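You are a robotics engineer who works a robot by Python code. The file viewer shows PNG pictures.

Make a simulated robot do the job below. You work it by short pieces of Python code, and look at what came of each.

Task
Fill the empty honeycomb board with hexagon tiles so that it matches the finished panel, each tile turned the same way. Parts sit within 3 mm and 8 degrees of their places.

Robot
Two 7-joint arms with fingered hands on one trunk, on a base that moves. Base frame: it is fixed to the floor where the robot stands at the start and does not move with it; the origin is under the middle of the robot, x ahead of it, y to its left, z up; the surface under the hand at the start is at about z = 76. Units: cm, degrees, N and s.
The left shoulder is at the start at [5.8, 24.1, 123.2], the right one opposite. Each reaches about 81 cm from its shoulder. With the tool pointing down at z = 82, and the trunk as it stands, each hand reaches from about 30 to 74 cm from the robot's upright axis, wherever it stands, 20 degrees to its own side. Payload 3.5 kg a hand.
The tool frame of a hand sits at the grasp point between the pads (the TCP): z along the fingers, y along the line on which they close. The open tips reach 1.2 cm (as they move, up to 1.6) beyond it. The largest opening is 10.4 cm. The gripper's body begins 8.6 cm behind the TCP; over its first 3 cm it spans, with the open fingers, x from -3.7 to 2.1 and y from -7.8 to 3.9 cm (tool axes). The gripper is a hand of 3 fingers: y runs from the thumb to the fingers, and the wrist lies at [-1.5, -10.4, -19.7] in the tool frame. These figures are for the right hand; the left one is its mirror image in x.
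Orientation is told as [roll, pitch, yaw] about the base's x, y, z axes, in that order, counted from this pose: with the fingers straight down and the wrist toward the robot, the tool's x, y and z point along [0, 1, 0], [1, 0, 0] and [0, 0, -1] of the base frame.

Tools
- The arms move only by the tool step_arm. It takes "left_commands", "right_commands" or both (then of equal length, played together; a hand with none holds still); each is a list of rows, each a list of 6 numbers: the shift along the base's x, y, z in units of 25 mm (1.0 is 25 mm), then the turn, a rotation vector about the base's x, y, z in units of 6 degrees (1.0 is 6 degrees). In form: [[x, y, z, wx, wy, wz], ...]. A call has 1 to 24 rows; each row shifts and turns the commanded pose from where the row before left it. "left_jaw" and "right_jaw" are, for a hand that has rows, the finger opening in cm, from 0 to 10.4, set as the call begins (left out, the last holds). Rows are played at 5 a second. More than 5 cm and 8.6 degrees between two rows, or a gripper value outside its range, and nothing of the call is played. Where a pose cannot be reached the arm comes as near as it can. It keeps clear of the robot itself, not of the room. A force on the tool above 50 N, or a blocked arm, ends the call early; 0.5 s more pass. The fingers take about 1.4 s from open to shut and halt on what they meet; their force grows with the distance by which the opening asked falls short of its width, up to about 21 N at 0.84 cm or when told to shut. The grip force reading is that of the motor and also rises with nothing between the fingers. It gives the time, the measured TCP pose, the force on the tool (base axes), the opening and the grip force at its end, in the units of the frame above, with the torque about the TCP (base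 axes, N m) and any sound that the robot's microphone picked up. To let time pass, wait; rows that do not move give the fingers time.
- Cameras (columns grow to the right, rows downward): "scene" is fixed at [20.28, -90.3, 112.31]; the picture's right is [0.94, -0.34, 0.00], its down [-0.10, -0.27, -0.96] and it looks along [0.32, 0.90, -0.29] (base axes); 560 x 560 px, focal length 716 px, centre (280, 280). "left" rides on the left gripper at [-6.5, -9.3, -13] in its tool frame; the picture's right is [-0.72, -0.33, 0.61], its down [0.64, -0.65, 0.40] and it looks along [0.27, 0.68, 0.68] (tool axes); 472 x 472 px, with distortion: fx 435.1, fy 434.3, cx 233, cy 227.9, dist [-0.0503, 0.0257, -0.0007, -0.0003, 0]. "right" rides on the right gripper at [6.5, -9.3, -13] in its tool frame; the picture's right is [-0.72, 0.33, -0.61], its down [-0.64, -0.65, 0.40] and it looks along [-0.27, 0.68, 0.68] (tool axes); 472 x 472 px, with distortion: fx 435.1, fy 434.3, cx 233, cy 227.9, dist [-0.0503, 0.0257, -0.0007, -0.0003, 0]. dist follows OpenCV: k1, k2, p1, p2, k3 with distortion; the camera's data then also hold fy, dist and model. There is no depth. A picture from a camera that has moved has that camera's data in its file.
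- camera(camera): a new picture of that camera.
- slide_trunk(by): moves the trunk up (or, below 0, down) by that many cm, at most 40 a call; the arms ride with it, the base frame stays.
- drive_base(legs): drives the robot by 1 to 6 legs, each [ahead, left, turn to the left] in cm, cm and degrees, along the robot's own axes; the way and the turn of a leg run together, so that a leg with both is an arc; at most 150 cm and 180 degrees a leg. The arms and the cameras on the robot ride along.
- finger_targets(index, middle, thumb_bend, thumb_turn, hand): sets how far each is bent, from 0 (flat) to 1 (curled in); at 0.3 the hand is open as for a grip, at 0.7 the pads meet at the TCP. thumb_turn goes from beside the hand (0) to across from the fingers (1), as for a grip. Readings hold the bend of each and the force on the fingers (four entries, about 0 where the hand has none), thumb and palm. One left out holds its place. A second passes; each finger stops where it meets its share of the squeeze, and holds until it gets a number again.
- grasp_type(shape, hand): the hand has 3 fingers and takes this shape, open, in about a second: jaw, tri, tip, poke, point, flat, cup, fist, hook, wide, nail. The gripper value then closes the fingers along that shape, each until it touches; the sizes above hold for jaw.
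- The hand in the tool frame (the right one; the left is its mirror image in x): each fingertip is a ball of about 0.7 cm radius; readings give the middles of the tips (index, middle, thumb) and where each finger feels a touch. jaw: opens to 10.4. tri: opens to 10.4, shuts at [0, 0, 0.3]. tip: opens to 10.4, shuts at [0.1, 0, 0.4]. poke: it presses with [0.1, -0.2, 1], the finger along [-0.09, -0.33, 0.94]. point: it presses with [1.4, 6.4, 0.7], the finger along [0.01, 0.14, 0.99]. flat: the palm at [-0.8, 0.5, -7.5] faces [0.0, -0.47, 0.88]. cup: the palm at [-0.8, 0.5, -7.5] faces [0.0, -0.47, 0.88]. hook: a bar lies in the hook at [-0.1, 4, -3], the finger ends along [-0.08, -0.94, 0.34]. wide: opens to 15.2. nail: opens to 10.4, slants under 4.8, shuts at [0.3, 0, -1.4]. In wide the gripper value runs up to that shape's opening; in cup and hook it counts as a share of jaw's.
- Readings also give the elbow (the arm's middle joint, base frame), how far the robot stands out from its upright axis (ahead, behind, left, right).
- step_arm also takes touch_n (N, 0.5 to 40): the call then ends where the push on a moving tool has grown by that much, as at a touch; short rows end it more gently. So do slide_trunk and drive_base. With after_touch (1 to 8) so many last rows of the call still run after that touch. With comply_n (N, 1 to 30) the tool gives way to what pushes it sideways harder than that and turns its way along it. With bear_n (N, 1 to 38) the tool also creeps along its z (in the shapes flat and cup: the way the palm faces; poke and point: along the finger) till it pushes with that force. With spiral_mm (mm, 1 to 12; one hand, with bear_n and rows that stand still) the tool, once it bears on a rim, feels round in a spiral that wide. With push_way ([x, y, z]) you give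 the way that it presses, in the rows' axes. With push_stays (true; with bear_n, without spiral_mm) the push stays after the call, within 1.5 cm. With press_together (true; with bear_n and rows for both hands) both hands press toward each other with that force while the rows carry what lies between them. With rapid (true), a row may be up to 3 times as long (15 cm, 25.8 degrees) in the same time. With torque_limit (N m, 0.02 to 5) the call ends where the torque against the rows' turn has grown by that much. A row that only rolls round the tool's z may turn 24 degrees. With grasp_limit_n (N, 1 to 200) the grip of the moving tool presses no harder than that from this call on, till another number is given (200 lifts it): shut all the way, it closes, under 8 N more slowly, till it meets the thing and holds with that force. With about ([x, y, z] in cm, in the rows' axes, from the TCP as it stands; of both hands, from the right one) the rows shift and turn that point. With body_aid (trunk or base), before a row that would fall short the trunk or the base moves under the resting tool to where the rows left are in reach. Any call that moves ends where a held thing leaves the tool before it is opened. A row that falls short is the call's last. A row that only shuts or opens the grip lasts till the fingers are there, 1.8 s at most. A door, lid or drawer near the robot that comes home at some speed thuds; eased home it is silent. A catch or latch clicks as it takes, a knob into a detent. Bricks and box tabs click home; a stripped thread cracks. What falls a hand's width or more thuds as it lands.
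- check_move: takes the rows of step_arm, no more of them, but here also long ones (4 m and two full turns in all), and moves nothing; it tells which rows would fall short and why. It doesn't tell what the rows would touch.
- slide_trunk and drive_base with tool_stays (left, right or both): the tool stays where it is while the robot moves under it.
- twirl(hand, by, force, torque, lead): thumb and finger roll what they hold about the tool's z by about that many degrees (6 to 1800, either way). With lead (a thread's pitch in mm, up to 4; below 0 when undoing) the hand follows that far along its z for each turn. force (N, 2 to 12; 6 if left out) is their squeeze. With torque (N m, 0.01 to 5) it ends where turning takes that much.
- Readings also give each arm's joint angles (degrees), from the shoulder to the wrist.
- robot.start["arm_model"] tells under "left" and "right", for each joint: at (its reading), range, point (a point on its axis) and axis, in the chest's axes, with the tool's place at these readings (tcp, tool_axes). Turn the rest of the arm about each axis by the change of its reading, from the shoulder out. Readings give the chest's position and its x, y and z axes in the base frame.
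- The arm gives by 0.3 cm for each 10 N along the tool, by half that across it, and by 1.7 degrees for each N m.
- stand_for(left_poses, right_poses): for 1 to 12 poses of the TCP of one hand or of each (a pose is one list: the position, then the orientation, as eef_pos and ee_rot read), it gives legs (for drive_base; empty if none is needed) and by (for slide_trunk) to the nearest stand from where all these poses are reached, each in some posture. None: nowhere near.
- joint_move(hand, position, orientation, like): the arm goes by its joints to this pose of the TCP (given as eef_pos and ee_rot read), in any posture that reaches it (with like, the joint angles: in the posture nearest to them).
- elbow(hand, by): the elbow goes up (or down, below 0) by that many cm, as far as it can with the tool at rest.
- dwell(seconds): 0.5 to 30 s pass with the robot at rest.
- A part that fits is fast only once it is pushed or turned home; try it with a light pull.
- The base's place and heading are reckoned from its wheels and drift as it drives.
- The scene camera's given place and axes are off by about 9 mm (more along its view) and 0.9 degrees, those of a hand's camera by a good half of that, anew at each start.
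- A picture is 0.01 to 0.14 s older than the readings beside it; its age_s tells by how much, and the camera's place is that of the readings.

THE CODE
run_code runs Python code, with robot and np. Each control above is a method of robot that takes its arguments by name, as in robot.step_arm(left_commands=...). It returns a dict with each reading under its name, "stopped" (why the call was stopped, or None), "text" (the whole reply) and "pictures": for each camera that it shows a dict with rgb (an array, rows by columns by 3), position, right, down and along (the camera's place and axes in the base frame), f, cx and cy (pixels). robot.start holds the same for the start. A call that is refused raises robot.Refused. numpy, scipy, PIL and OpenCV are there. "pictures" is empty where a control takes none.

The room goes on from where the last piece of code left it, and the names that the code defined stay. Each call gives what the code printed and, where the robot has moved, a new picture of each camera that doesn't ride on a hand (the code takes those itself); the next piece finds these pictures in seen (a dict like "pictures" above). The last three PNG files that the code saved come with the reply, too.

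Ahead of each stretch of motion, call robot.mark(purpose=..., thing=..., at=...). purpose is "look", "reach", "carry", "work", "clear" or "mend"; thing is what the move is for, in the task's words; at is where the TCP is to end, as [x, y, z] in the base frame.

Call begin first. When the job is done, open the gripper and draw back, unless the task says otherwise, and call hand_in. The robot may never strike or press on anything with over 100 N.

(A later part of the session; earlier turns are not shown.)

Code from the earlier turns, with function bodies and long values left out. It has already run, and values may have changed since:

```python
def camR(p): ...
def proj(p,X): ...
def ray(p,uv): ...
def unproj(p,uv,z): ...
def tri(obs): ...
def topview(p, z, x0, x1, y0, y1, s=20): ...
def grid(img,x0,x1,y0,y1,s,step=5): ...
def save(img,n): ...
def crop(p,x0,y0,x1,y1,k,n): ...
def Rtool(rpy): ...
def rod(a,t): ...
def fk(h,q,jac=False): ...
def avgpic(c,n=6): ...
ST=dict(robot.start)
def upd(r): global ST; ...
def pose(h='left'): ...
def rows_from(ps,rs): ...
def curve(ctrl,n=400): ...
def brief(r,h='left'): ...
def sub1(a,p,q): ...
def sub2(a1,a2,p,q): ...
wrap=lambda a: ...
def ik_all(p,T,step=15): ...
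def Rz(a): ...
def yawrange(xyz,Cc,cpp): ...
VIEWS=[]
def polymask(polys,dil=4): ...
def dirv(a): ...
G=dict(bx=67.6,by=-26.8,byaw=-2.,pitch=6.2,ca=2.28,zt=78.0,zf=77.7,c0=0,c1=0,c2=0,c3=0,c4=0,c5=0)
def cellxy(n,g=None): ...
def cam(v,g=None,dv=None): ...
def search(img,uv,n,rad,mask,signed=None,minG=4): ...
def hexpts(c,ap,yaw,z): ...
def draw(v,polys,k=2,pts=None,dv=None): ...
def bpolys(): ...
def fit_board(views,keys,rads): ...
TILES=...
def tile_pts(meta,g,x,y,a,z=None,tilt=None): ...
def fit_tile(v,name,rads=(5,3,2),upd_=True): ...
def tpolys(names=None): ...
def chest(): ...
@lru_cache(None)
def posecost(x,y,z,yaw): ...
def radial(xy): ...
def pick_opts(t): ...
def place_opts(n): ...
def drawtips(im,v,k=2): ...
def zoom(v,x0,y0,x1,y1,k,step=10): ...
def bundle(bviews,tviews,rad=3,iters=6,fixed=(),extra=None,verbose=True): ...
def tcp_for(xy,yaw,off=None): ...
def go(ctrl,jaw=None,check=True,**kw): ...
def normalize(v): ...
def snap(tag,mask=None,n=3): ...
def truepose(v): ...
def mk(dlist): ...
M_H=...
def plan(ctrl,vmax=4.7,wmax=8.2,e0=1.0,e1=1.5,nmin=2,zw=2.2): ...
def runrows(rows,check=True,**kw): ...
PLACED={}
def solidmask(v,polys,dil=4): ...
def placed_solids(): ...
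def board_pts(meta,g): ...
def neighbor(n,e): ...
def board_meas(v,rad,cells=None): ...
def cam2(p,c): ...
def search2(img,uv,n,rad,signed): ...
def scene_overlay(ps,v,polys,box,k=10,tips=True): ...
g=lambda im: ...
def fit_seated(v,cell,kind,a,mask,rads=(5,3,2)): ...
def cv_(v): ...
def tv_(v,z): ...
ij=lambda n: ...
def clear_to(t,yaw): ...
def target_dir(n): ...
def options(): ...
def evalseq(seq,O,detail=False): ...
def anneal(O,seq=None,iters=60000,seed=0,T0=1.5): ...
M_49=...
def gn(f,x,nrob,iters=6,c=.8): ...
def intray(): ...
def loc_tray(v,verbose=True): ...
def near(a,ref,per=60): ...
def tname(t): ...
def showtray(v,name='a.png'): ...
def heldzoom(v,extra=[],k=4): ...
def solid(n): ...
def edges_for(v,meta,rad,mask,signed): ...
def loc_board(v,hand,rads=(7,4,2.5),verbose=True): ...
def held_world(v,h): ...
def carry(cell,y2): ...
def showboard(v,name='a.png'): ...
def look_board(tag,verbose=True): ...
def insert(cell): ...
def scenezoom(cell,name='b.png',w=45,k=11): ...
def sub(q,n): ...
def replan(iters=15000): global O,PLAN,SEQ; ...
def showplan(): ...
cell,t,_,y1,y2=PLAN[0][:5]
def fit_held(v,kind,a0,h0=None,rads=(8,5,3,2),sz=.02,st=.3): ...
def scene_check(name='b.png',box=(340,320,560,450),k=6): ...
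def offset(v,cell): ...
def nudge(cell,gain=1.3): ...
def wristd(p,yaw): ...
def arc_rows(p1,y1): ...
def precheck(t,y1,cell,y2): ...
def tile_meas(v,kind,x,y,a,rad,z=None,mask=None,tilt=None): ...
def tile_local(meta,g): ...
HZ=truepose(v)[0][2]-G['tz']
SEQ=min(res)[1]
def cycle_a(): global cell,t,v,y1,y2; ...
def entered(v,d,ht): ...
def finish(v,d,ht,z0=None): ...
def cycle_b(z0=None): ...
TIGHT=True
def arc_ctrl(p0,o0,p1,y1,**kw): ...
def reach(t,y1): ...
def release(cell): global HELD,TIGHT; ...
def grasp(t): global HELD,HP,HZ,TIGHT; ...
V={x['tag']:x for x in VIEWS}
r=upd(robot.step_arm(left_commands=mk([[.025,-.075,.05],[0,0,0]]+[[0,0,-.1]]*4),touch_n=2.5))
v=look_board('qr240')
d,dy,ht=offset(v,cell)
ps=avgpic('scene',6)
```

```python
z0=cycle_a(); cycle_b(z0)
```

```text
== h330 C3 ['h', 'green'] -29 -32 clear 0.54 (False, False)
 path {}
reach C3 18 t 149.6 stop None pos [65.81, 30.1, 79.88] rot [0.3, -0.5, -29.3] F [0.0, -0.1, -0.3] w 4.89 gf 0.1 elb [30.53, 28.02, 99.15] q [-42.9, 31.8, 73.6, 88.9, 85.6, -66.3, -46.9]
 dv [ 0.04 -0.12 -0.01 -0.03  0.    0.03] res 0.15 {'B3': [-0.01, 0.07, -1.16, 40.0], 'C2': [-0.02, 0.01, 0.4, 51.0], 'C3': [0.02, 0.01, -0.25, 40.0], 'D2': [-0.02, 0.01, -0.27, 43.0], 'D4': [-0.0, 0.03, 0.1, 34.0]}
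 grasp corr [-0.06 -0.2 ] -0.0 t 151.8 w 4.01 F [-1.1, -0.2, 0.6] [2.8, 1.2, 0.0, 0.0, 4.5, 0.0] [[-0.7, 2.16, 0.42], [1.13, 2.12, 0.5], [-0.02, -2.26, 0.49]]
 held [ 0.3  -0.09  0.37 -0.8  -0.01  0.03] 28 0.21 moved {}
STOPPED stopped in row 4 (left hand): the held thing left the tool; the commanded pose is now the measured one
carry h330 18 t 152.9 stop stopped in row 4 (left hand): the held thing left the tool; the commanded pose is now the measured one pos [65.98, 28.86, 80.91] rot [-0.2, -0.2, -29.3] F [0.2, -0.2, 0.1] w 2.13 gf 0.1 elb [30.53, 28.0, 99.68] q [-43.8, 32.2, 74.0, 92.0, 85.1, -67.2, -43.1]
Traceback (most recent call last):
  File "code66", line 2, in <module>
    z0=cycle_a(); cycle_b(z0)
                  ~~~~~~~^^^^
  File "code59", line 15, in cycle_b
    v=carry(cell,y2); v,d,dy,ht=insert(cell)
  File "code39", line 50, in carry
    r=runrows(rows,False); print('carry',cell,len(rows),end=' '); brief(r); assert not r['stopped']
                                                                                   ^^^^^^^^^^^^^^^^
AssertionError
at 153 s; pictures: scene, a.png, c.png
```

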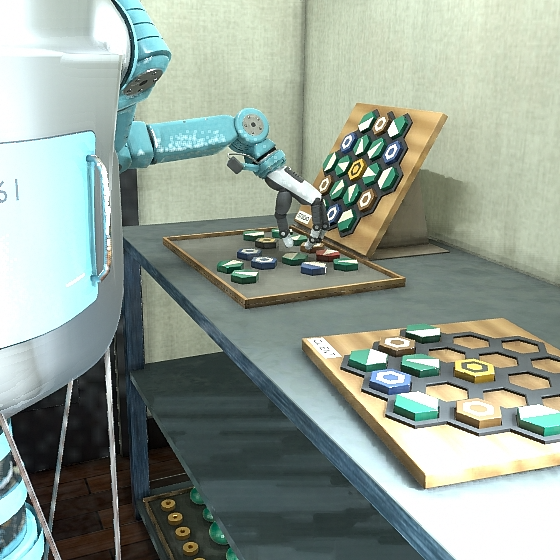

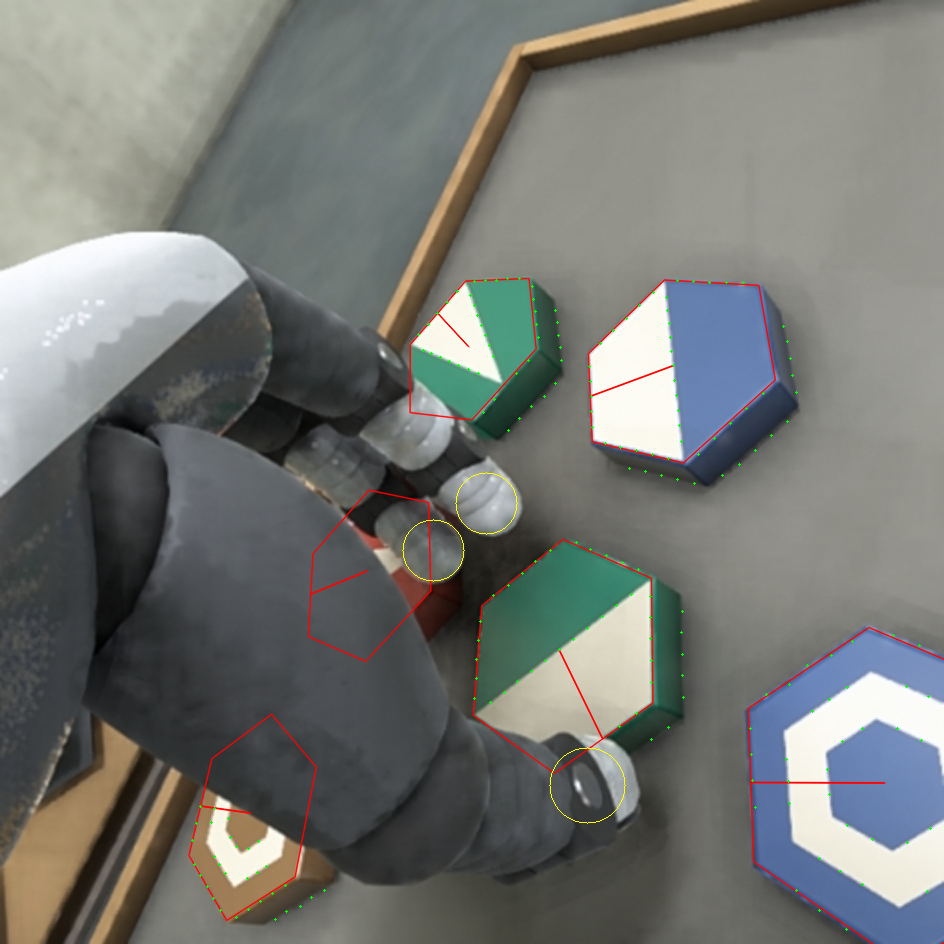

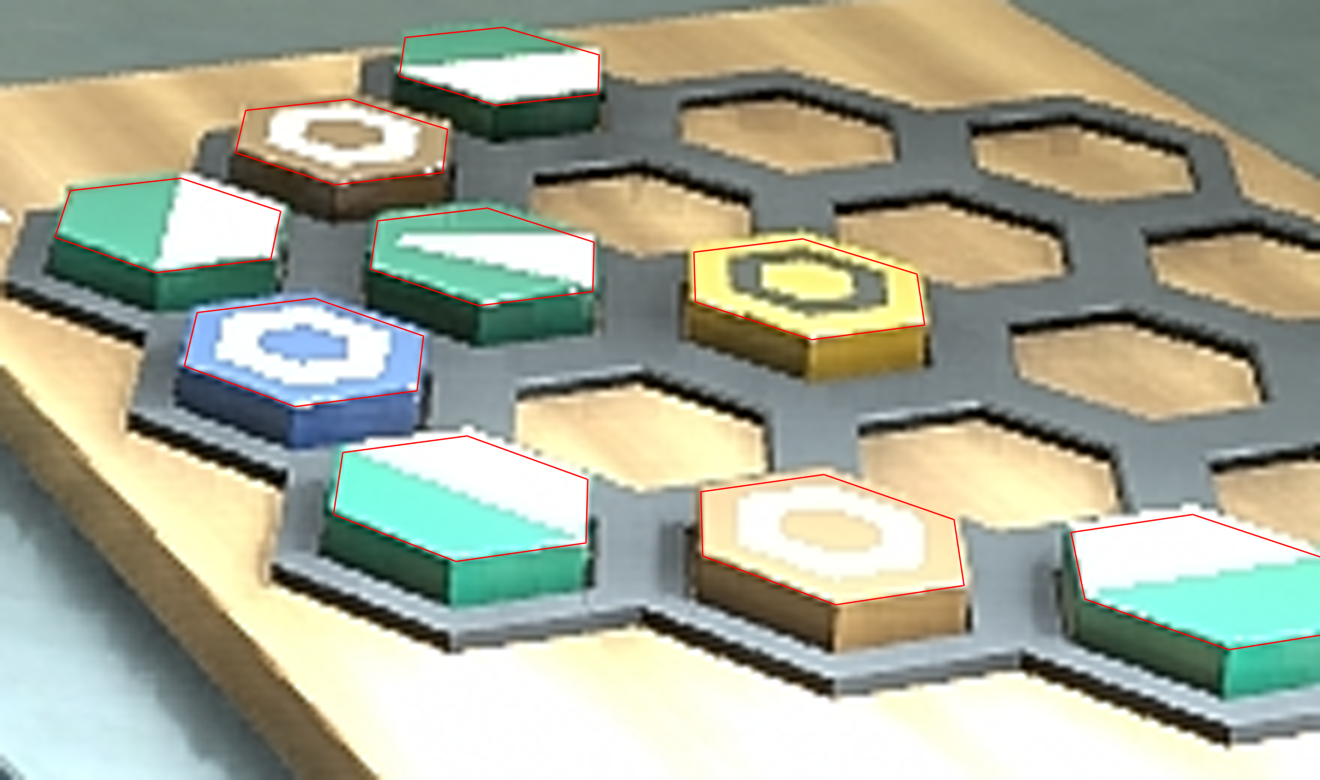

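```python
HELD=None
M_SH=polymask([[(0,268),(100,238),(200,228),(250,262),(370,335),(420,405),(500,470),(545,545),(530,600),(560,680),(590,760),(560,820),(440,858),(380,875),(320,855),(80,710),(0,870)]],3)
v=snap('m0',M_SH); old=list(TILES['C3']); v['dv']=np.zeros(6)
save(draw(v,tpolys(intray())),'a.png'); ps=avgpic('scene',4); crop(ps,230,215,370,285,9,'b.png')
print(ST['left_grip_width'],ST['left_fingertips'],V.get('gC3'),truepose(VIEWS[-2]),VIEWS[-2]['raw'],VIEWS[-2]['dv'],truepose(VIEWS[-3]))
```

```text
2.13 [[-0.53, 1.75, 0.46], [1.19, 1.86, 0.34], [-0.01, -1.88, 0.35]] None (array([65.73822211, 29.65266783, 78.41526278]), array([ -0.25569455,  -0.01433895, -29.27313979])) (array([65.74, 29.55, 78.49]), array([65.7935635 , 29.67980161, 78.36340409])) [-0.02855964  0.03776702 -0.01143927  0.00998669  0.02668463 -0.00092878] (array([65.85349631, 30.002289  , 79.7954785 ]), array([  0.29416504,  -0.4552286 , -29.25258577]))
at 154 s; pictures: a.png, b.png
```

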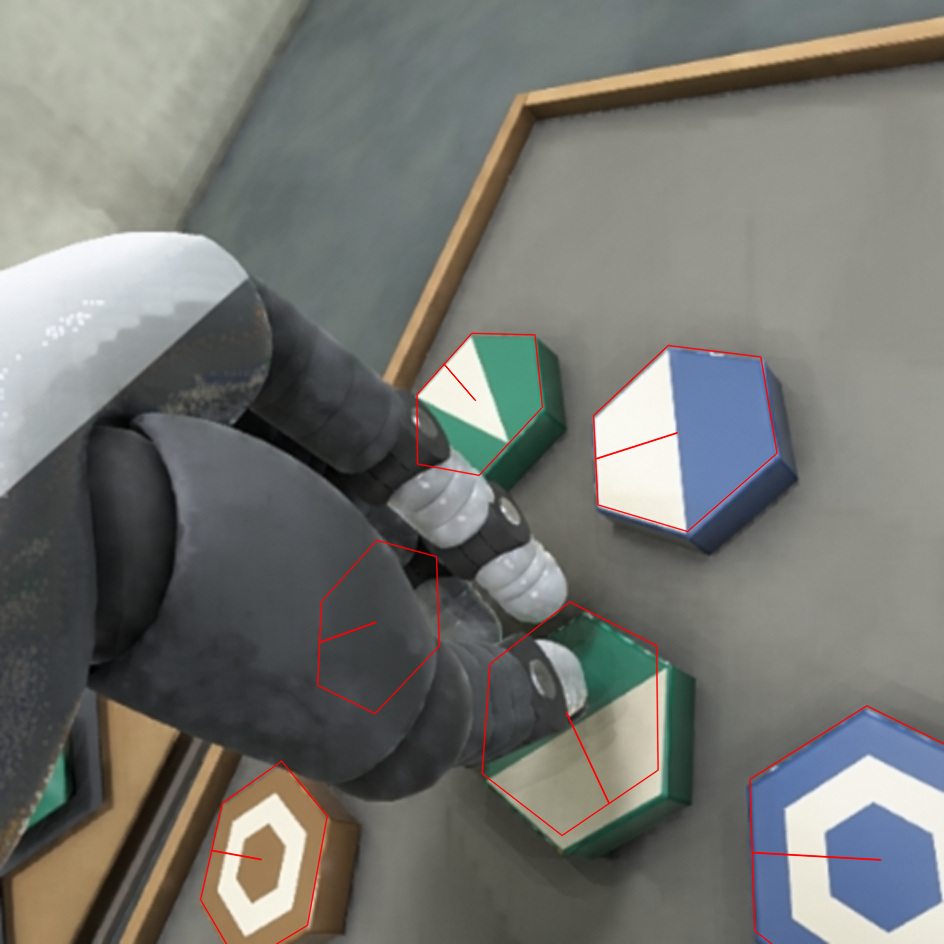

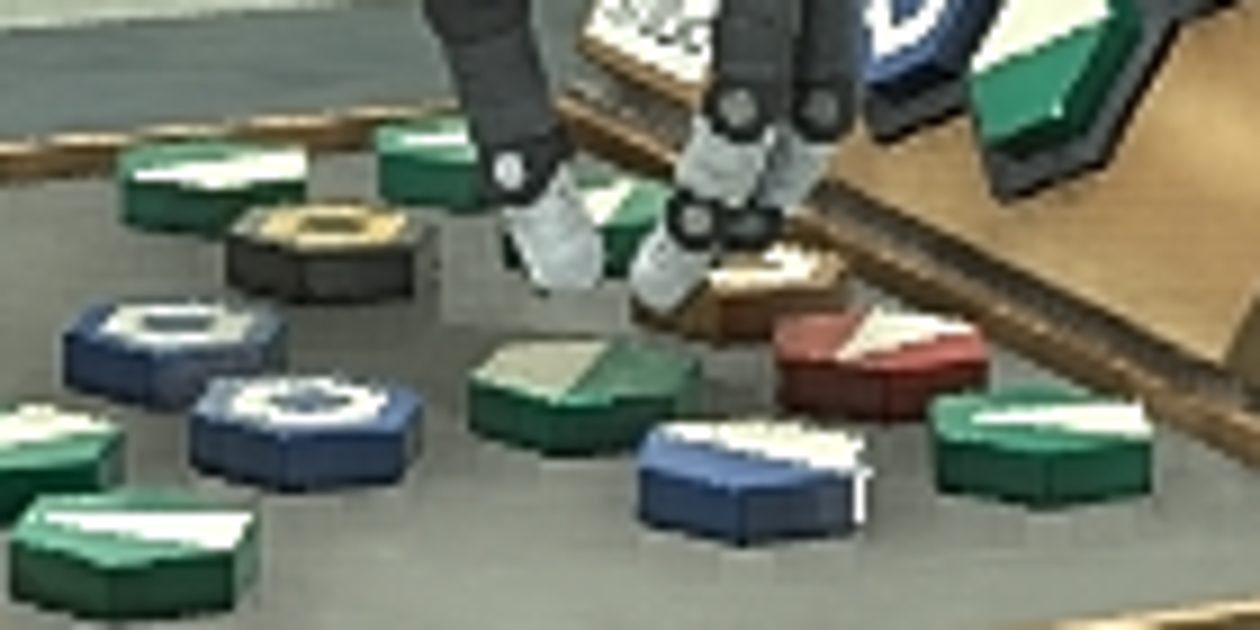

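```python
f_=fit_tile(v,'C3',(14,10,6,3,2)); print(old,f_)
HG=.16
def grasp(t):
    global HELD,HZ,HP,TIGHT
    v=VIEWS[-1]; tp,to=truepose(v); assert t in v['seen'],'tile not seen'
    y1=near(TILES[t][4],to[2]); c=tcp_for(TILES[t][2:4],y1); d=c-tp[:2]; dz=tp[2]-(G['tz']+HG); dy=y1-to[2]
    assert np.linalg.norm(d)<.9 and abs(dy)<13,(d,dy)
    if np.linalg.norm(d)>.25 or abs(dy)>3 or TIGHT: dl=[[d[0]*.6,d[1]*.6,-.1,-to[0]*.6,-to[1]*.6,dy*.6],[d[0]*.4,d[1]*.4,-.2,-to[0]*.4,-to[1]*.4,dy*.4]]; dz-=.3
    else: dl=[[d[0],d[1],-.35,-to[0],-to[1],dy]]; dz-=.35
    dl+=[[0,0,-dz*f] for f in(.35,.35,.3)]
    r=upd(robot.step_arm(left_commands=mk(dl),touch_n=4,**(dict(left_jaw=5.06) if TIGHT else {}))); TIGHT=False
    if r['stopped']: brief(r); print(r.get('left_touch')); snap('x',M_49); raise RuntimeError('touch on the way down')
    v=snap('d'+t,M_49); loc_tray(v,False); tp,to=truepose(v); e=tp[2]-G['tz']-HG; print(' height error %.2f'%e,'w',r['left_grip_width'])
    if e>.08 or e<-.12: upd(robot.step_arm(left_commands=mk([[0,0,-e]])))
    r=upd(robot.step_arm(left_commands=mk([[0,0,0]]),left_jaw=0,grasp_limit_n=6))
    print(' grasp corr',d.round(2),round(dy,1),'t',r['t'],'w',r['left_grip_width'],'F',r['left_force'],r['left_finger forces'],r.get('left_touch'))
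    HELD=t; v=snap('g'+t,M_H)
    v['mask']=M_H|solidmask(v,[np.r_[hexpts(TILES[t][2:4],2.3,y1+30,G['tz']),hexpts(TILES[t][2:4],2.3,y1+30,G['tz']-1.25)]])
    try: loc_tray(v,False)
    except Exception as e: v['dv']=np.zeros(6); v['seen']={}
    v['mask']=M_H; tp,to=truepose(v); HZ=tp[2]-G['tz']; a0=round((TILES[t][4]-y1)/60)*60
    h=fit_held(v,TILES[t][0],a0,[.15,-.1,HZ,0,0,0],rads=(6,4,2.5,2),sz=.02,st=.5); HP=dict(h=h,a0=a0,n=v['held']['n'])
    moved={k:list(map(float,a)) for k,a in v['seen'].items() if np.hypot(a[0],a[1])>.1}
    print(' held',h.round(2),v['held']['n'],round(v['held']['med'],2),'moved',moved)
    assert 3.7<r['left_grip_width']<4.45 and v['held']['med']<.65 and np.hypot(h[0]-.15,h[1]+.1)<.4 and abs(h[3])<5 and HZ<.27,'odd grasp'
    return v
t='C3'; y1=near(TILES[t][4],-29); c=tcp_for(TILES[t][2:4],y1); print(clear_to(t,y1))
robot.mark(purpose='mend',thing=tname(t),at=[float(c[0]),float(c[1]),float(G['tz']+HG)])
tp,to=truepose(v); rows,q=plan([np.r_[tp,to],[*c,tp[2],0,0,y1],[*c,G['tz']+1.85,0,0,y1]],vmax=.8)
r=runrows(rows,left_jaw=4.9); brief(r); v=snap('rC3b',M_49); loc_tray(v); showtray(v)
```

```text
['h', 'green', np.float64(65.86208085137021), np.float64(29.938005281175776), np.float64(150.72170403921345)] (np.float64(65.55159594039027), np.float64(30.116680700479712), np.float64(146.97967568781388), 24, np.float64(0.09200621513575458))
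{'rim': np.float64(7.385520618306539)}
t 155.1 stop None pos [65.36, 30.01, 79.86] rot [0.1, -0.1, -33.0] F [0.2, 0.3, 0.3] w 4.78 gf 0.2 elb [30.88, 28.02, 99.45] q [-43.2, 32.5, 74.0, 87.7, 87.6, -68.6, -51.0]
 dv [ 0.05 -0.    0.06 -0.02 -0.   -0.  ] res 0.15 {'B3': [-0.02, 0.02, 0.57, 47.0], 'C2': [-0.02, 0.02, -0.08, 51.0], 'C3': [0.02, -0.07, 0.21, 38.0], 'D2': [-0.01, 0.02, -0.17, 36.0], 'D4': [-0.01, 0.02, 0.01, 37.0]}
at 155 s; pictures: scene, a.png
```

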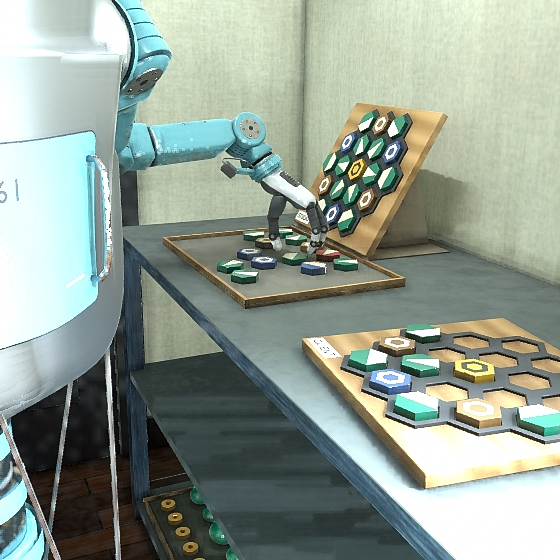

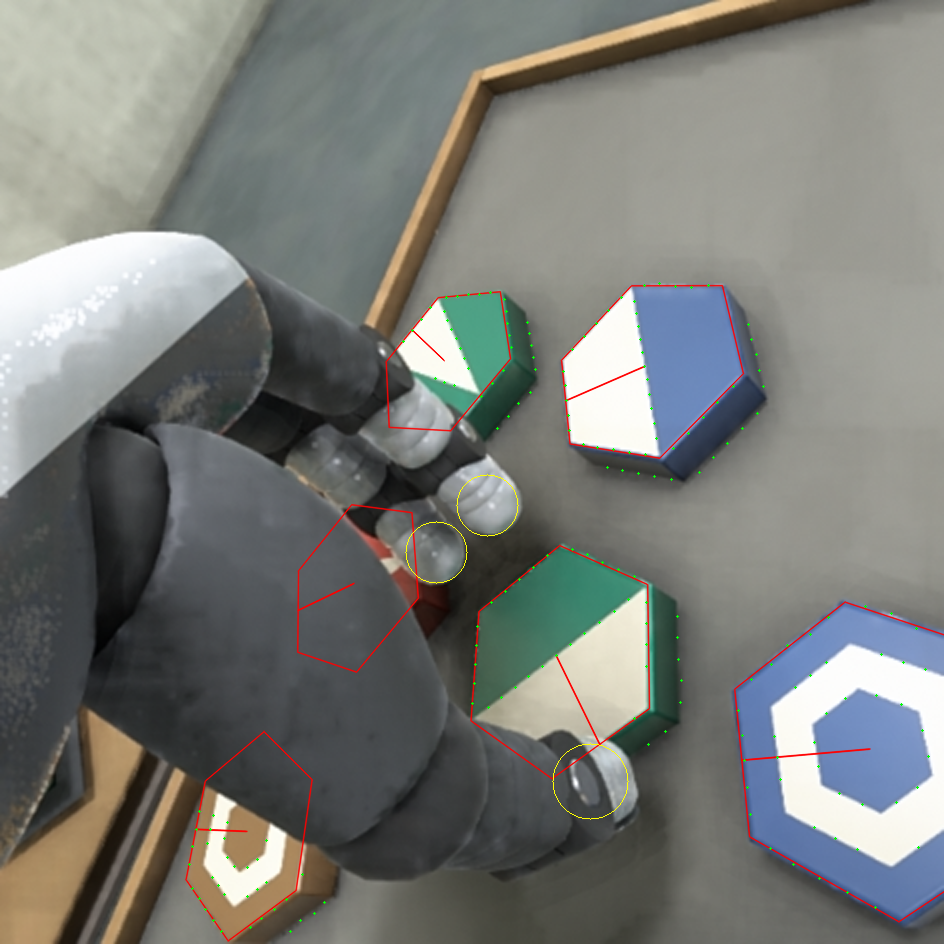

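```python
v=grasp(t); z0=heldzoom(v); cycle_b(z0)
```

```text
height error -0.00 w 4.78
 grasp corr [ 0.01 -0.05] 0.2 t 157.3 w 4.12 F [-0.6, 0.0, -0.2] [3.1, 2.3, 0.1, 0.1, 5.3, 0.1] [[-0.54, 2.24, 0.43], [1.11, 2.19, 0.39], [0.0, -2.08, 0.31]]
 held [0.07 0.04 0.17 1.39 0.02 0.  ] 28 0.18 moved {}
carry h330 18 t 161.4 stop None pos [78.24, -32.55, 80.27] rot [-0.3, 0.2, -32.7] F [-0.6, -0.3, 0.3] w 4.11 gf 6.5 elb [55.54, -2.25, 95.64] q [51.9, 28.3, -29.2, 76.5, 23.3, -71.3, 29.5]
code10:44: RuntimeWarning: invalid value encountered in cast
  ii=np.clip(w.round().astype(int),0,471); ok&=~mask[ii[:,1],ii[:,0]]
 dv [ 0.04 -0.09  0.01 -0.06 -0.02 -0.05] sd [0.02  0.015 0.032] n 58 0 res 0.20
 in hand [ 0.16 -0.02  0.17  1.35 -0.    0.04] 28 0.15 True
 insert corr [-0.19 -0.1 ] -0.1 t 163.7 stopped in row 9  F [0.5, -0.2, 0.8] [3.2, 3.3, 0.0, 0.1, 5.5, 0.0] [[-0.72, 2.18, 0.34], [0.98, 2.31, 0.62], [0.01, -2.17, 0.3]]
 dv [ 0.04 -0.05 -0.11  0.05 -0.04 -0.02] sd [0.019 0.013 0.029] n 59 0 res 0.34
 in hand [ 0.16 -0.02  0.17  0.99  0.01  0.  ] 26 0.12 True
 left over [0.04 0.04] 0.2 underside over rim -0.15 tcp over rim 1.24
 open t 164.9 w 4.7 F [-1.2, -0.3, 0.3] [0.0, 0.5, 0.0, 0.1, 0.0, 0.0] [None, [0.72, 3.03, 1.18], None] seated [-0.13 -0.03 -0.38  0.15 -0.02 -0.51 21.  ]
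at 165 s; pictures: scene, b.png
```

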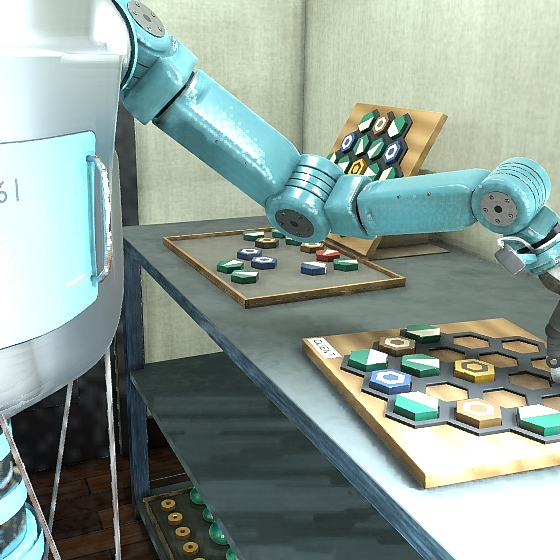

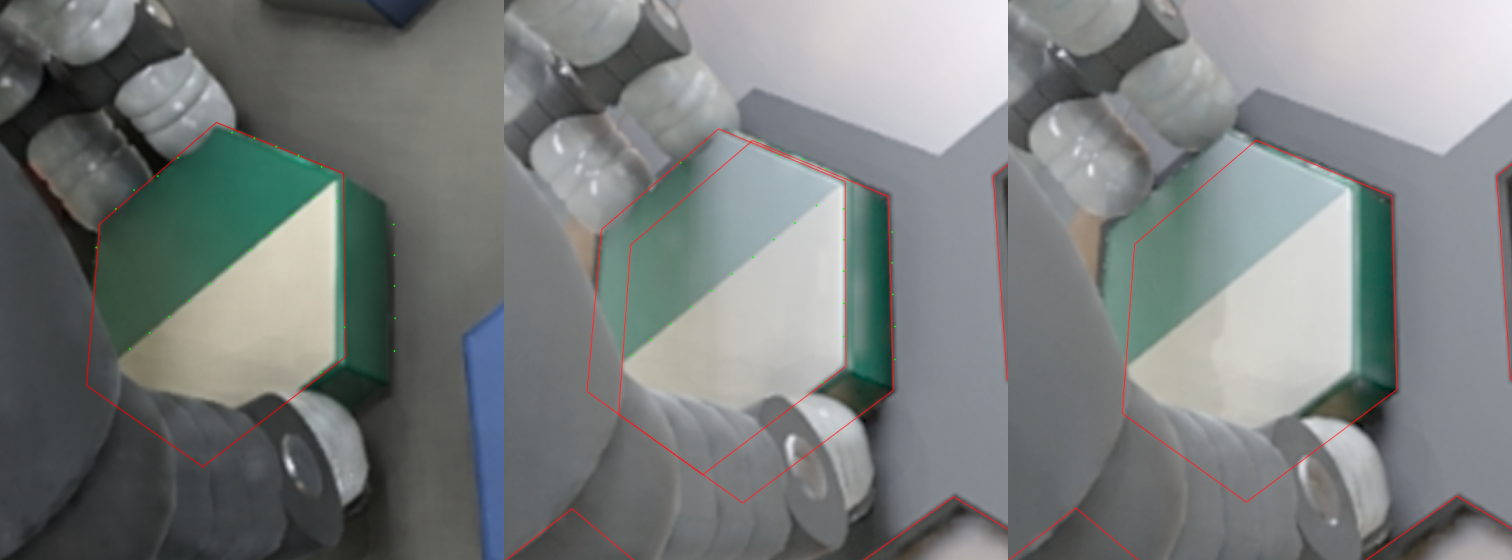

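```python
import warnings; warnings.filterwarnings('ignore')
_options=options
def options():
    O=_options()
    for k in O: O[k]=[(e[0]+max(0,abs(e[2]-e[1])-140)/15,)+e[1:] for e in O[k]]
    return O
O=options(); SEQ=[(n,t_) for n,t_ in SEQ if n not in PLACED]; print(evalseq(SEQ,O))
res=[anneal(O,seed=s,iters=30000) for s in range(4)]+[(evalseq(SEQ,O),SEQ)]; print([round(r_[0],2) for r_ in res]); SEQ=min(res)[1]; PLAN=evalseq(SEQ,O,True); showplan()
```

```text
18.13936032994324
[np.float64(15.99), np.float64(15.99), np.float64(15.99), np.float64(15.99), np.float64(18.14)]
r300 B4 cost 0.0 y1 32 y2 -32 clear 7.41 (False, False)
w210 A3 cost 3.0 y1 -28 y2 -32 clear 0.54 (False, True)
h30 C6 cost 0.1 y1 44 y2 -32 clear 0.94 (False, False)
r60 B3 cost 0.7 y1 89 y2 28 clear 9.83 (False, False)
w90 D6 cost 3.2 y1 45 y2 -32 clear 0.70 (False, True)
w30 A2 cost 2.9 y1 93 y2 -32 clear 3.00 (False, True)
w270 D2 cost 4.1 y1 -81 y2 28 clear 0.45 (False, True)
w330 D5 cost 1.3 y1 104 y2 28 clear 0.49 (False, True)
r0 D4 cost 0.8 y1 88 y2 -32 clear 0.55 (False, True)
at 165 s; pictures: none, as the robot has not moved
```

```python
z0=cycle_a(); cycle_b(z0)
```

```text
== r300 B4 ['r', 'blue'] 32 -32 clear 7.41 (False, False)
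 path {}
reach B4 20 t 169.2 stop None pos [58.44, 35.89, 80.0] rot [-0.2, 0.2, 32.1] F [-0.5, 0.0, -0.8] w 4.85 gf 0.1 elb [21.56, 25.6, 98.64] q [-48.1, 14.4, 74.7, 112.1, 43.4, -62.0, 27.6]
 dv [-0.06  0.04  0.02 -0.01  0.02  0.06] res 0.23 {'B3': [0.03, -0.0, 0.23, 33.0], 'B4': [0.04, 0.01, -0.2, 64.0], 'D3': [-0.05, -0.0, 0.23, 49.0], 'D4': [-0.01, -0.02, -0.35, 76.0], 'D5': [0.05, -0.03, -0.38, 39.0]}
 height error 0.00 w 4.85
 grasp corr [ 0.16 -0.22] -0.0 t 171.6 w 4.04 F [-0.3, 0.5, 0.5] [2.7, 1.2, 0.0, 0.1, 4.1, 0.0] [[-0.54, 2.16, 0.42], [1.17, 2.23, 0.48], [-0.04, -2.1, 0.29]]
 held [ 0.29 -0.04  0.19 -0.69  0.01  0.05] 47 0.24 moved {}
carry r300 20 t 176.0 stop None pos [72.72, -35.82, 80.36] rot [0.1, -0.1, -30.8] F [0.0, -0.2, -0.7] w 4.03 gf 5.9 elb [53.51, -4.35, 93.64] q [49.1, 22.7, -30.7, 84.2, 14.6, -78.6, 37.7]
 dv [ 0.01 -0.07 -0.05  0.07 -0.03  0.09] sd [0.029 0.015 0.039] n 45 0 res 0.22
 in hand [ 0.31 -0.06  0.19  0.41 -0.08  0.07] 48 0.17 True
 insert corr [-0.14  0.04] -0.7 t 178.1 stopped in row 8  F [-0.9, -0.1, 0.8] [3.5, 2.3, 0.0, 0.1, 5.7, 0.1] [[-0.66, 2.18, 0.47], [1.02, 2.16, 0.38], [0.14, -2.25, 0.31]]
 dv [ 0.04 -0.07 -0.01  0.07 -0.06  0.05] sd [0.024 0.014 0.03 ] n 48 0 res 0.13
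 in hand [ 0.33 -0.06  0.19 -1.87 -0.07  0.11] 49 0.28 True
 left over [-0.    0.07] 1.2 underside over rim -0.15 tcp over rim 1.26
 open t 179.1 w 4.78 F [-0.3, 0.1, -0.2] [0.0, 0.1, 0.0, 0.1, 0.1, 0.0] None seated [-0.07 -0.05 -1.36  0.15 -0.66  0.81 41.  ]
at 179 s; pictures: scene, a.png, c.png, b.png
```

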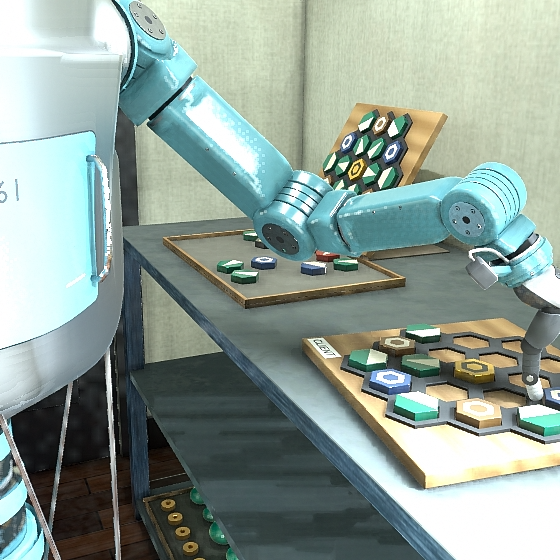

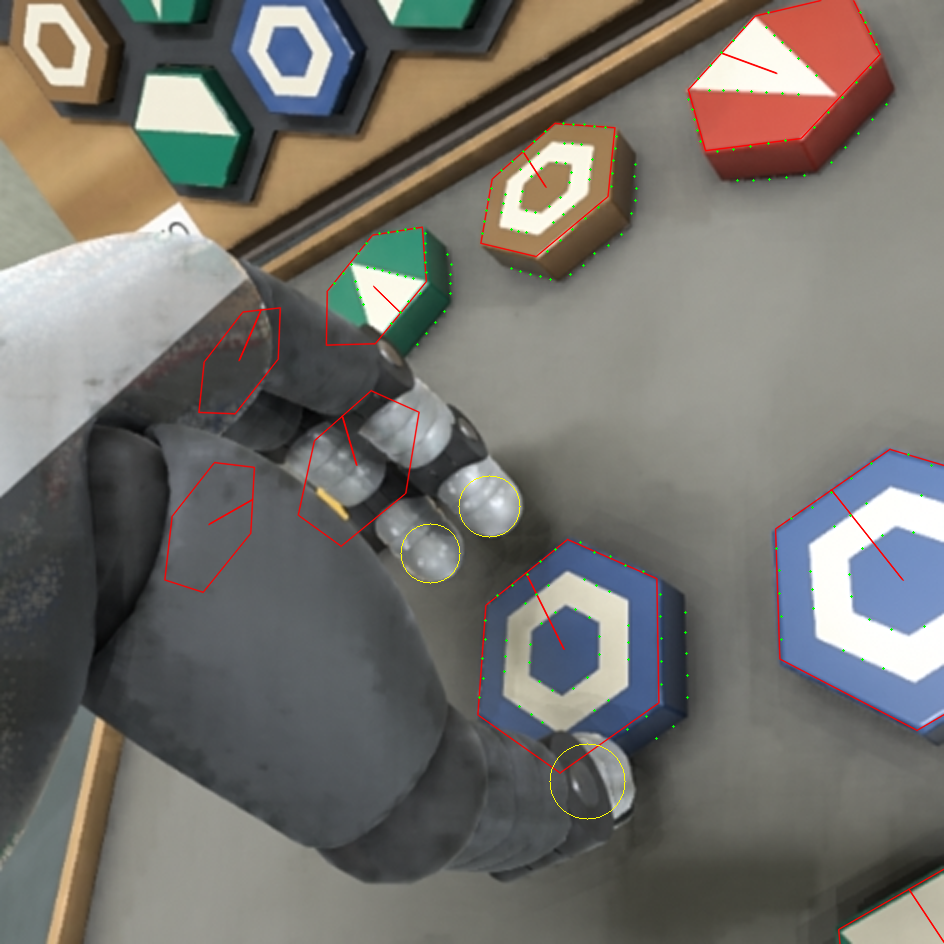

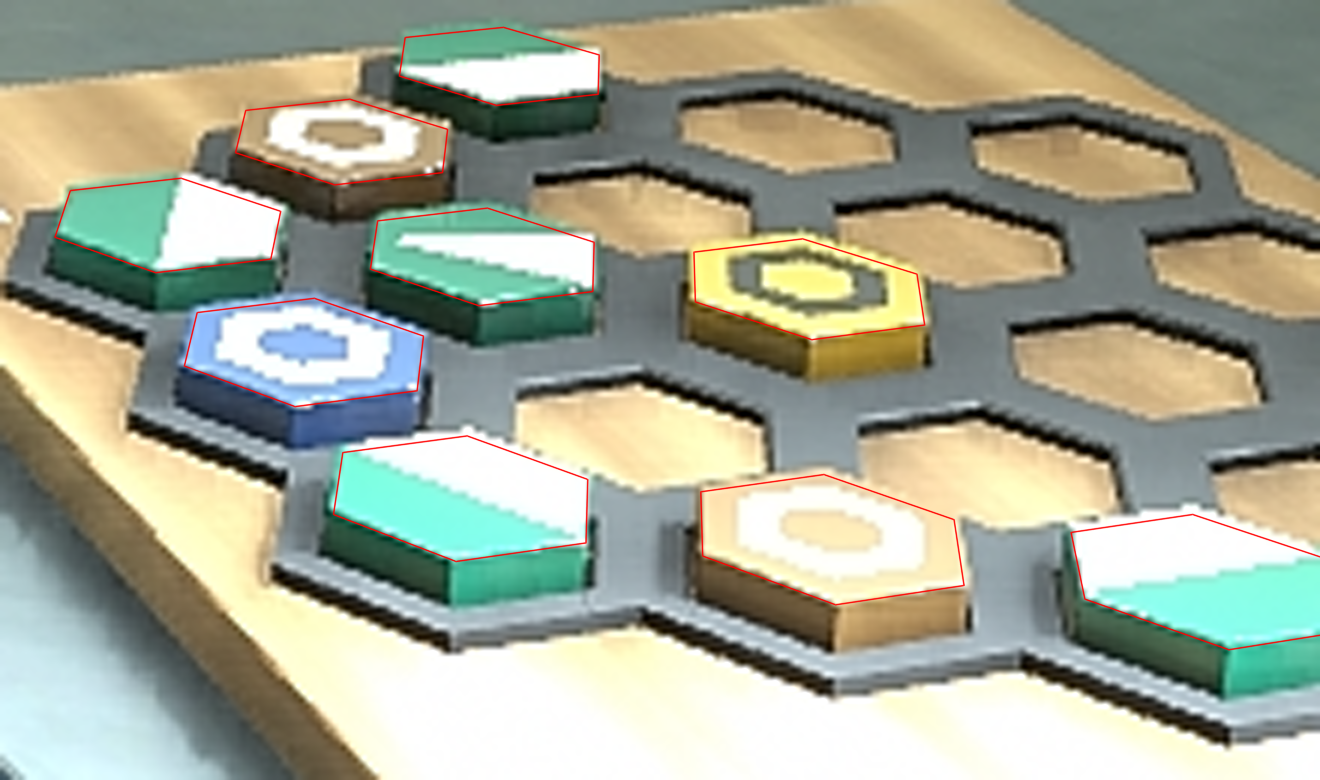

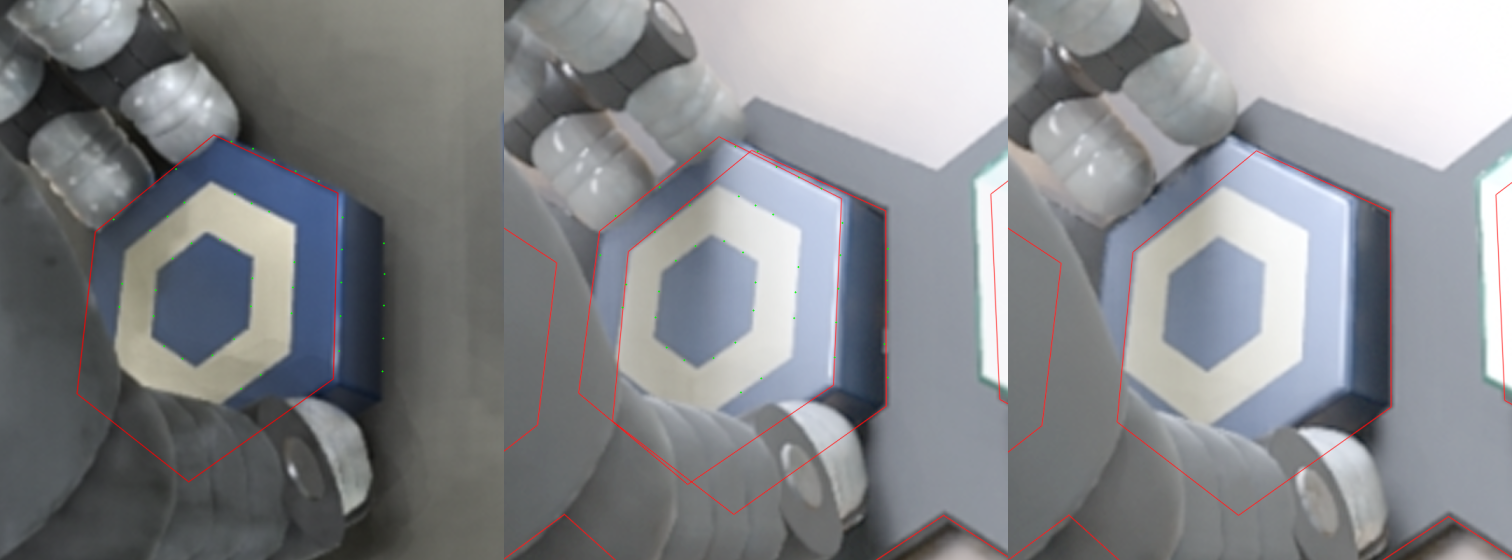

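```python
def insert(cell):
    v=VIEWS[-1]; tp,to=truepose(v); d,dy,ht=offset(v,cell); assert np.linalg.norm(d)<.6 and abs(dy)<5,(d,dy)
    free=max(ht-.12,0); d0=d; d=d*.85+[0,.025]
    dl=[[d[0],d[1],-free*.35,-to[0],-to[1],dy],[0,0,-free*.35],[0,0,-free*.3]]+[[0,0,-.12]]*7
    r=upd(robot.step_arm(left_commands=mk(dl),touch_n=2.5))
    print(' insert corr',d0.round(2),round(dy,1),'t',r['t'],(r['stopped'] or 'no stop')[:17],'F',r['left_force'],r['left_finger forces'],r.get('left_touch'))
    v=look_board('i'+cell); d,dy,ht=offset(v,cell); print(' left over',d.round(2),round(dy,1),'underside over rim %.2f'%ht,'tcp over rim %.2f'%(truepose(v)[0][2]-G['zt']))
    return v,d,dy,ht
_tcp_for=tcp_for
def grasp(t):
    global HELD,HZ,HP,TIGHT
    v=VIEWS[-1]; tp,to=truepose(v); assert t in v['seen'],'tile not seen'
    y1=near(TILES[t][4],to[2]); c=tcp_for(TILES[t][2:4],y1); d=c-tp[:2]; dz=tp[2]-(G['tz']+HG); dy=y1-to[2]
    assert np.linalg.norm(d)<.9 and abs(dy)<13,(d,dy)
    d=d-np.clip(d*.28,-.07,.07)
    if np.linalg.norm(d)>.25 or abs(dy)>3 or TIGHT: dl=[[d[0]*.6,d[1]*.6,-.1,-to[0]*.6,-to[1]*.6,dy*.6],[d[0]*.4,d[1]*.4,-.2,-to[0]*.4,-to[1]*.4,dy*.4]]; dz-=.3
    else: dl=[[d[0],d[1],-.35,-to[0],-to[1],dy]]; dz-=.35
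    dl+=[[0,0,-dz*f] for f in(.35,.35,.3)]
    r=upd(robot.step_arm(left_commands=mk(dl),touch_n=4,**(dict(left_jaw=5.0) if TIGHT else {}))); TIGHT=False
    if r['stopped']: brief(r); print(r.get('left_touch')); snap('x',M_49); raise RuntimeError('touch on the way down')
    v=snap('d'+t,M_49); loc_tray(v,False); tp,to=truepose(v); e=tp[2]-G['tz']-HG; print(' height error %.2f'%e,'w',r['left_grip_width'])
    if e>.08 or e<-.12: upd(robot.step_arm(left_commands=mk([[0,0,-e]])))
    r=upd(robot.step_arm(left_commands=mk([[0,0,0]]),left_jaw=0,grasp_limit_n=6))
    print(' grasp corr',d.round(2),round(dy,1),'t',r['t'],'w',r['left_grip_width'],'F',r['left_force'],r['left_finger forces'],r.get('left_touch'))
    HELD=t; v=snap('g'+t,M_H)
    v['mask']=M_H|solidmask(v,[np.r_[hexpts(TILES[t][2:4],2.3,y1+30,G['tz']),hexpts(TILES[t][2:4],2.3,y1+30,G['tz']-1.25)]])
    try: loc_tray(v,False)
    except Exception as e: v['dv']=np.zeros(6); v['seen']={}
    v['mask']=M_H; tp,to=truepose(v); HZ=tp[2]-G['tz']; a0=round((TILES[t][4]-y1)/60)*60
    x0=(Rtool(to).T@(np.r_[TILES[t][2:4],G['tz']]-tp))[0]
    h=fit_held(v,TILES[t][0],a0,[x0,-.08,HZ,0,0,0],rads=(4,2.5,2),sz=.02,st=.5); HP=dict(h=h,a0=a0,n=v['held']['n'])
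    moved={k:list(map(float,a)) for k,a in v['seen'].items() if np.hypot(a[0],a[1])>.1}
    print(' held',h.round(2),round(x0,2),v['held']['n'],round(v['held']['med'],2),'moved',moved)
    assert 3.7<r['left_grip_width']<4.45 and v['held']['med']<.65 and np.hypot(h[0]-.15,h[1]+.1)<.4 and abs(h[3])<5 and HZ<.27,'odd grasp'
    return v
z0=cycle_a(); cycle_b(z0)
```

```text
== w210 A3 ['w', 'green'] -28 -32 clear 0.53 (False, True)
 path {}
reach A3 19 t 183.3 stop None pos [52.43, 28.67, 79.92] rot [-0.1, -0.1, -28.5] F [0.5, 0.2, 0.0] w 4.82 gf 0.0 elb [18.02, 24.4, 99.95] q [-51.6, 8.2, 77.4, 109.2, 89.1, -66.8, -50.8]
 dv [ 0.06 -0.01  0.02 -0.01  0.    0.02] res 0.22 {'A2': [-0.04, -0.0, 0.04, 47.0], 'A3': [-0.03, 0.0, 0.06, 41.0], 'C5': [0.01, 0.01, -0.18, 45.0]}
 height error -0.01 w 4.82
 grasp corr [ 0.06 -0.26] 0.2 t 185.7 w 4.1 F [-0.2, 0.4, -0.4] [2.9, 1.5, 0.1, 0.0, 4.5, 0.0] [[-0.68, 2.08, 0.4], [1.1, 2.12, 0.43], [0.06, -2.26, 0.32]]
 held [ 0.2  -0.13  0.16  0.4   0.04 -0.02] 0.21 31 0.31 moved {}
carry w210 18 t 189.7 stop None pos [62.06, -29.43, 80.31] rot [-0.3, 0.3, -31.8] F [-0.7, 0.5, -0.8] w 4.01 gf 6.3 elb [47.64, 1.97, 88.38] q [28.7, 23.6, -24.2, 115.9, 7.3, -92.5, 39.9]
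 dv [ 0.08 -0.05  0.    0.07 -0.02 -0.07] sd [0.023 0.018 0.025] n 113 25 res 0.18
 in hand [ 0.23 -0.13  0.16  0.01 -0.08  0.02] 33 0.22 True
 insert corr [-0.02  0.13] 0.1 t 191.8 stopped in row 8  F [-0.5, 0.4, 0.4] [3.4, 2.1, 0.0, 0.0, 5.7, 0.0] [[-0.57, 2.02, 0.5], [1.09, 2.19, 0.44], [-0.01, -2.29, 0.33]]
 dv [ 0.08 -0.06  0.01  0.01  0.02 -0.03] sd [0.024 0.017 0.024] n 108 26 res 0.17
 in hand [ 0.22 -0.13  0.16 -0.2  -0.05  0.01] 31 0.28 True
 left over [-0.06 -0.04] 0.2 underside over rim 0.01 tcp over rim 1.38
 nudge [-0.08 -0.05] 0.2 t 193.3 stopped in row 5  F [0.2, -1.0, 0.2] [3.4, 2.0, 0.1, 0.0, 5.7, 0.1] [[-0.6, 2.1, 0.37], [1.04, 2.12, 0.37], [-0.01, -2.29, 0.43]]
 dv [ 0.01  0.   -0.01 -0.    0.03  0.02] sd [0.024 0.016 0.023] n 108 26 res 0.16
 in hand [ 0.21 -0.13  0.16 -0.44 -0.02 -0.02] 32 0.22 True
 left over [-0.03 -0.01] 0.3 underside over rim -0.08 tcp over rim 1.30
 open t 194.5 w 4.58 F [-0.3, 0.6, 0.6] [0.0, 0.0, 0.0, 0.1, 0.0, 0.0] None seated [-0.11  0.02 -0.15  0.3  -0.9   1.86 24.  ]
at 194 s; pictures: scene, a.png, c.png, b.png
```

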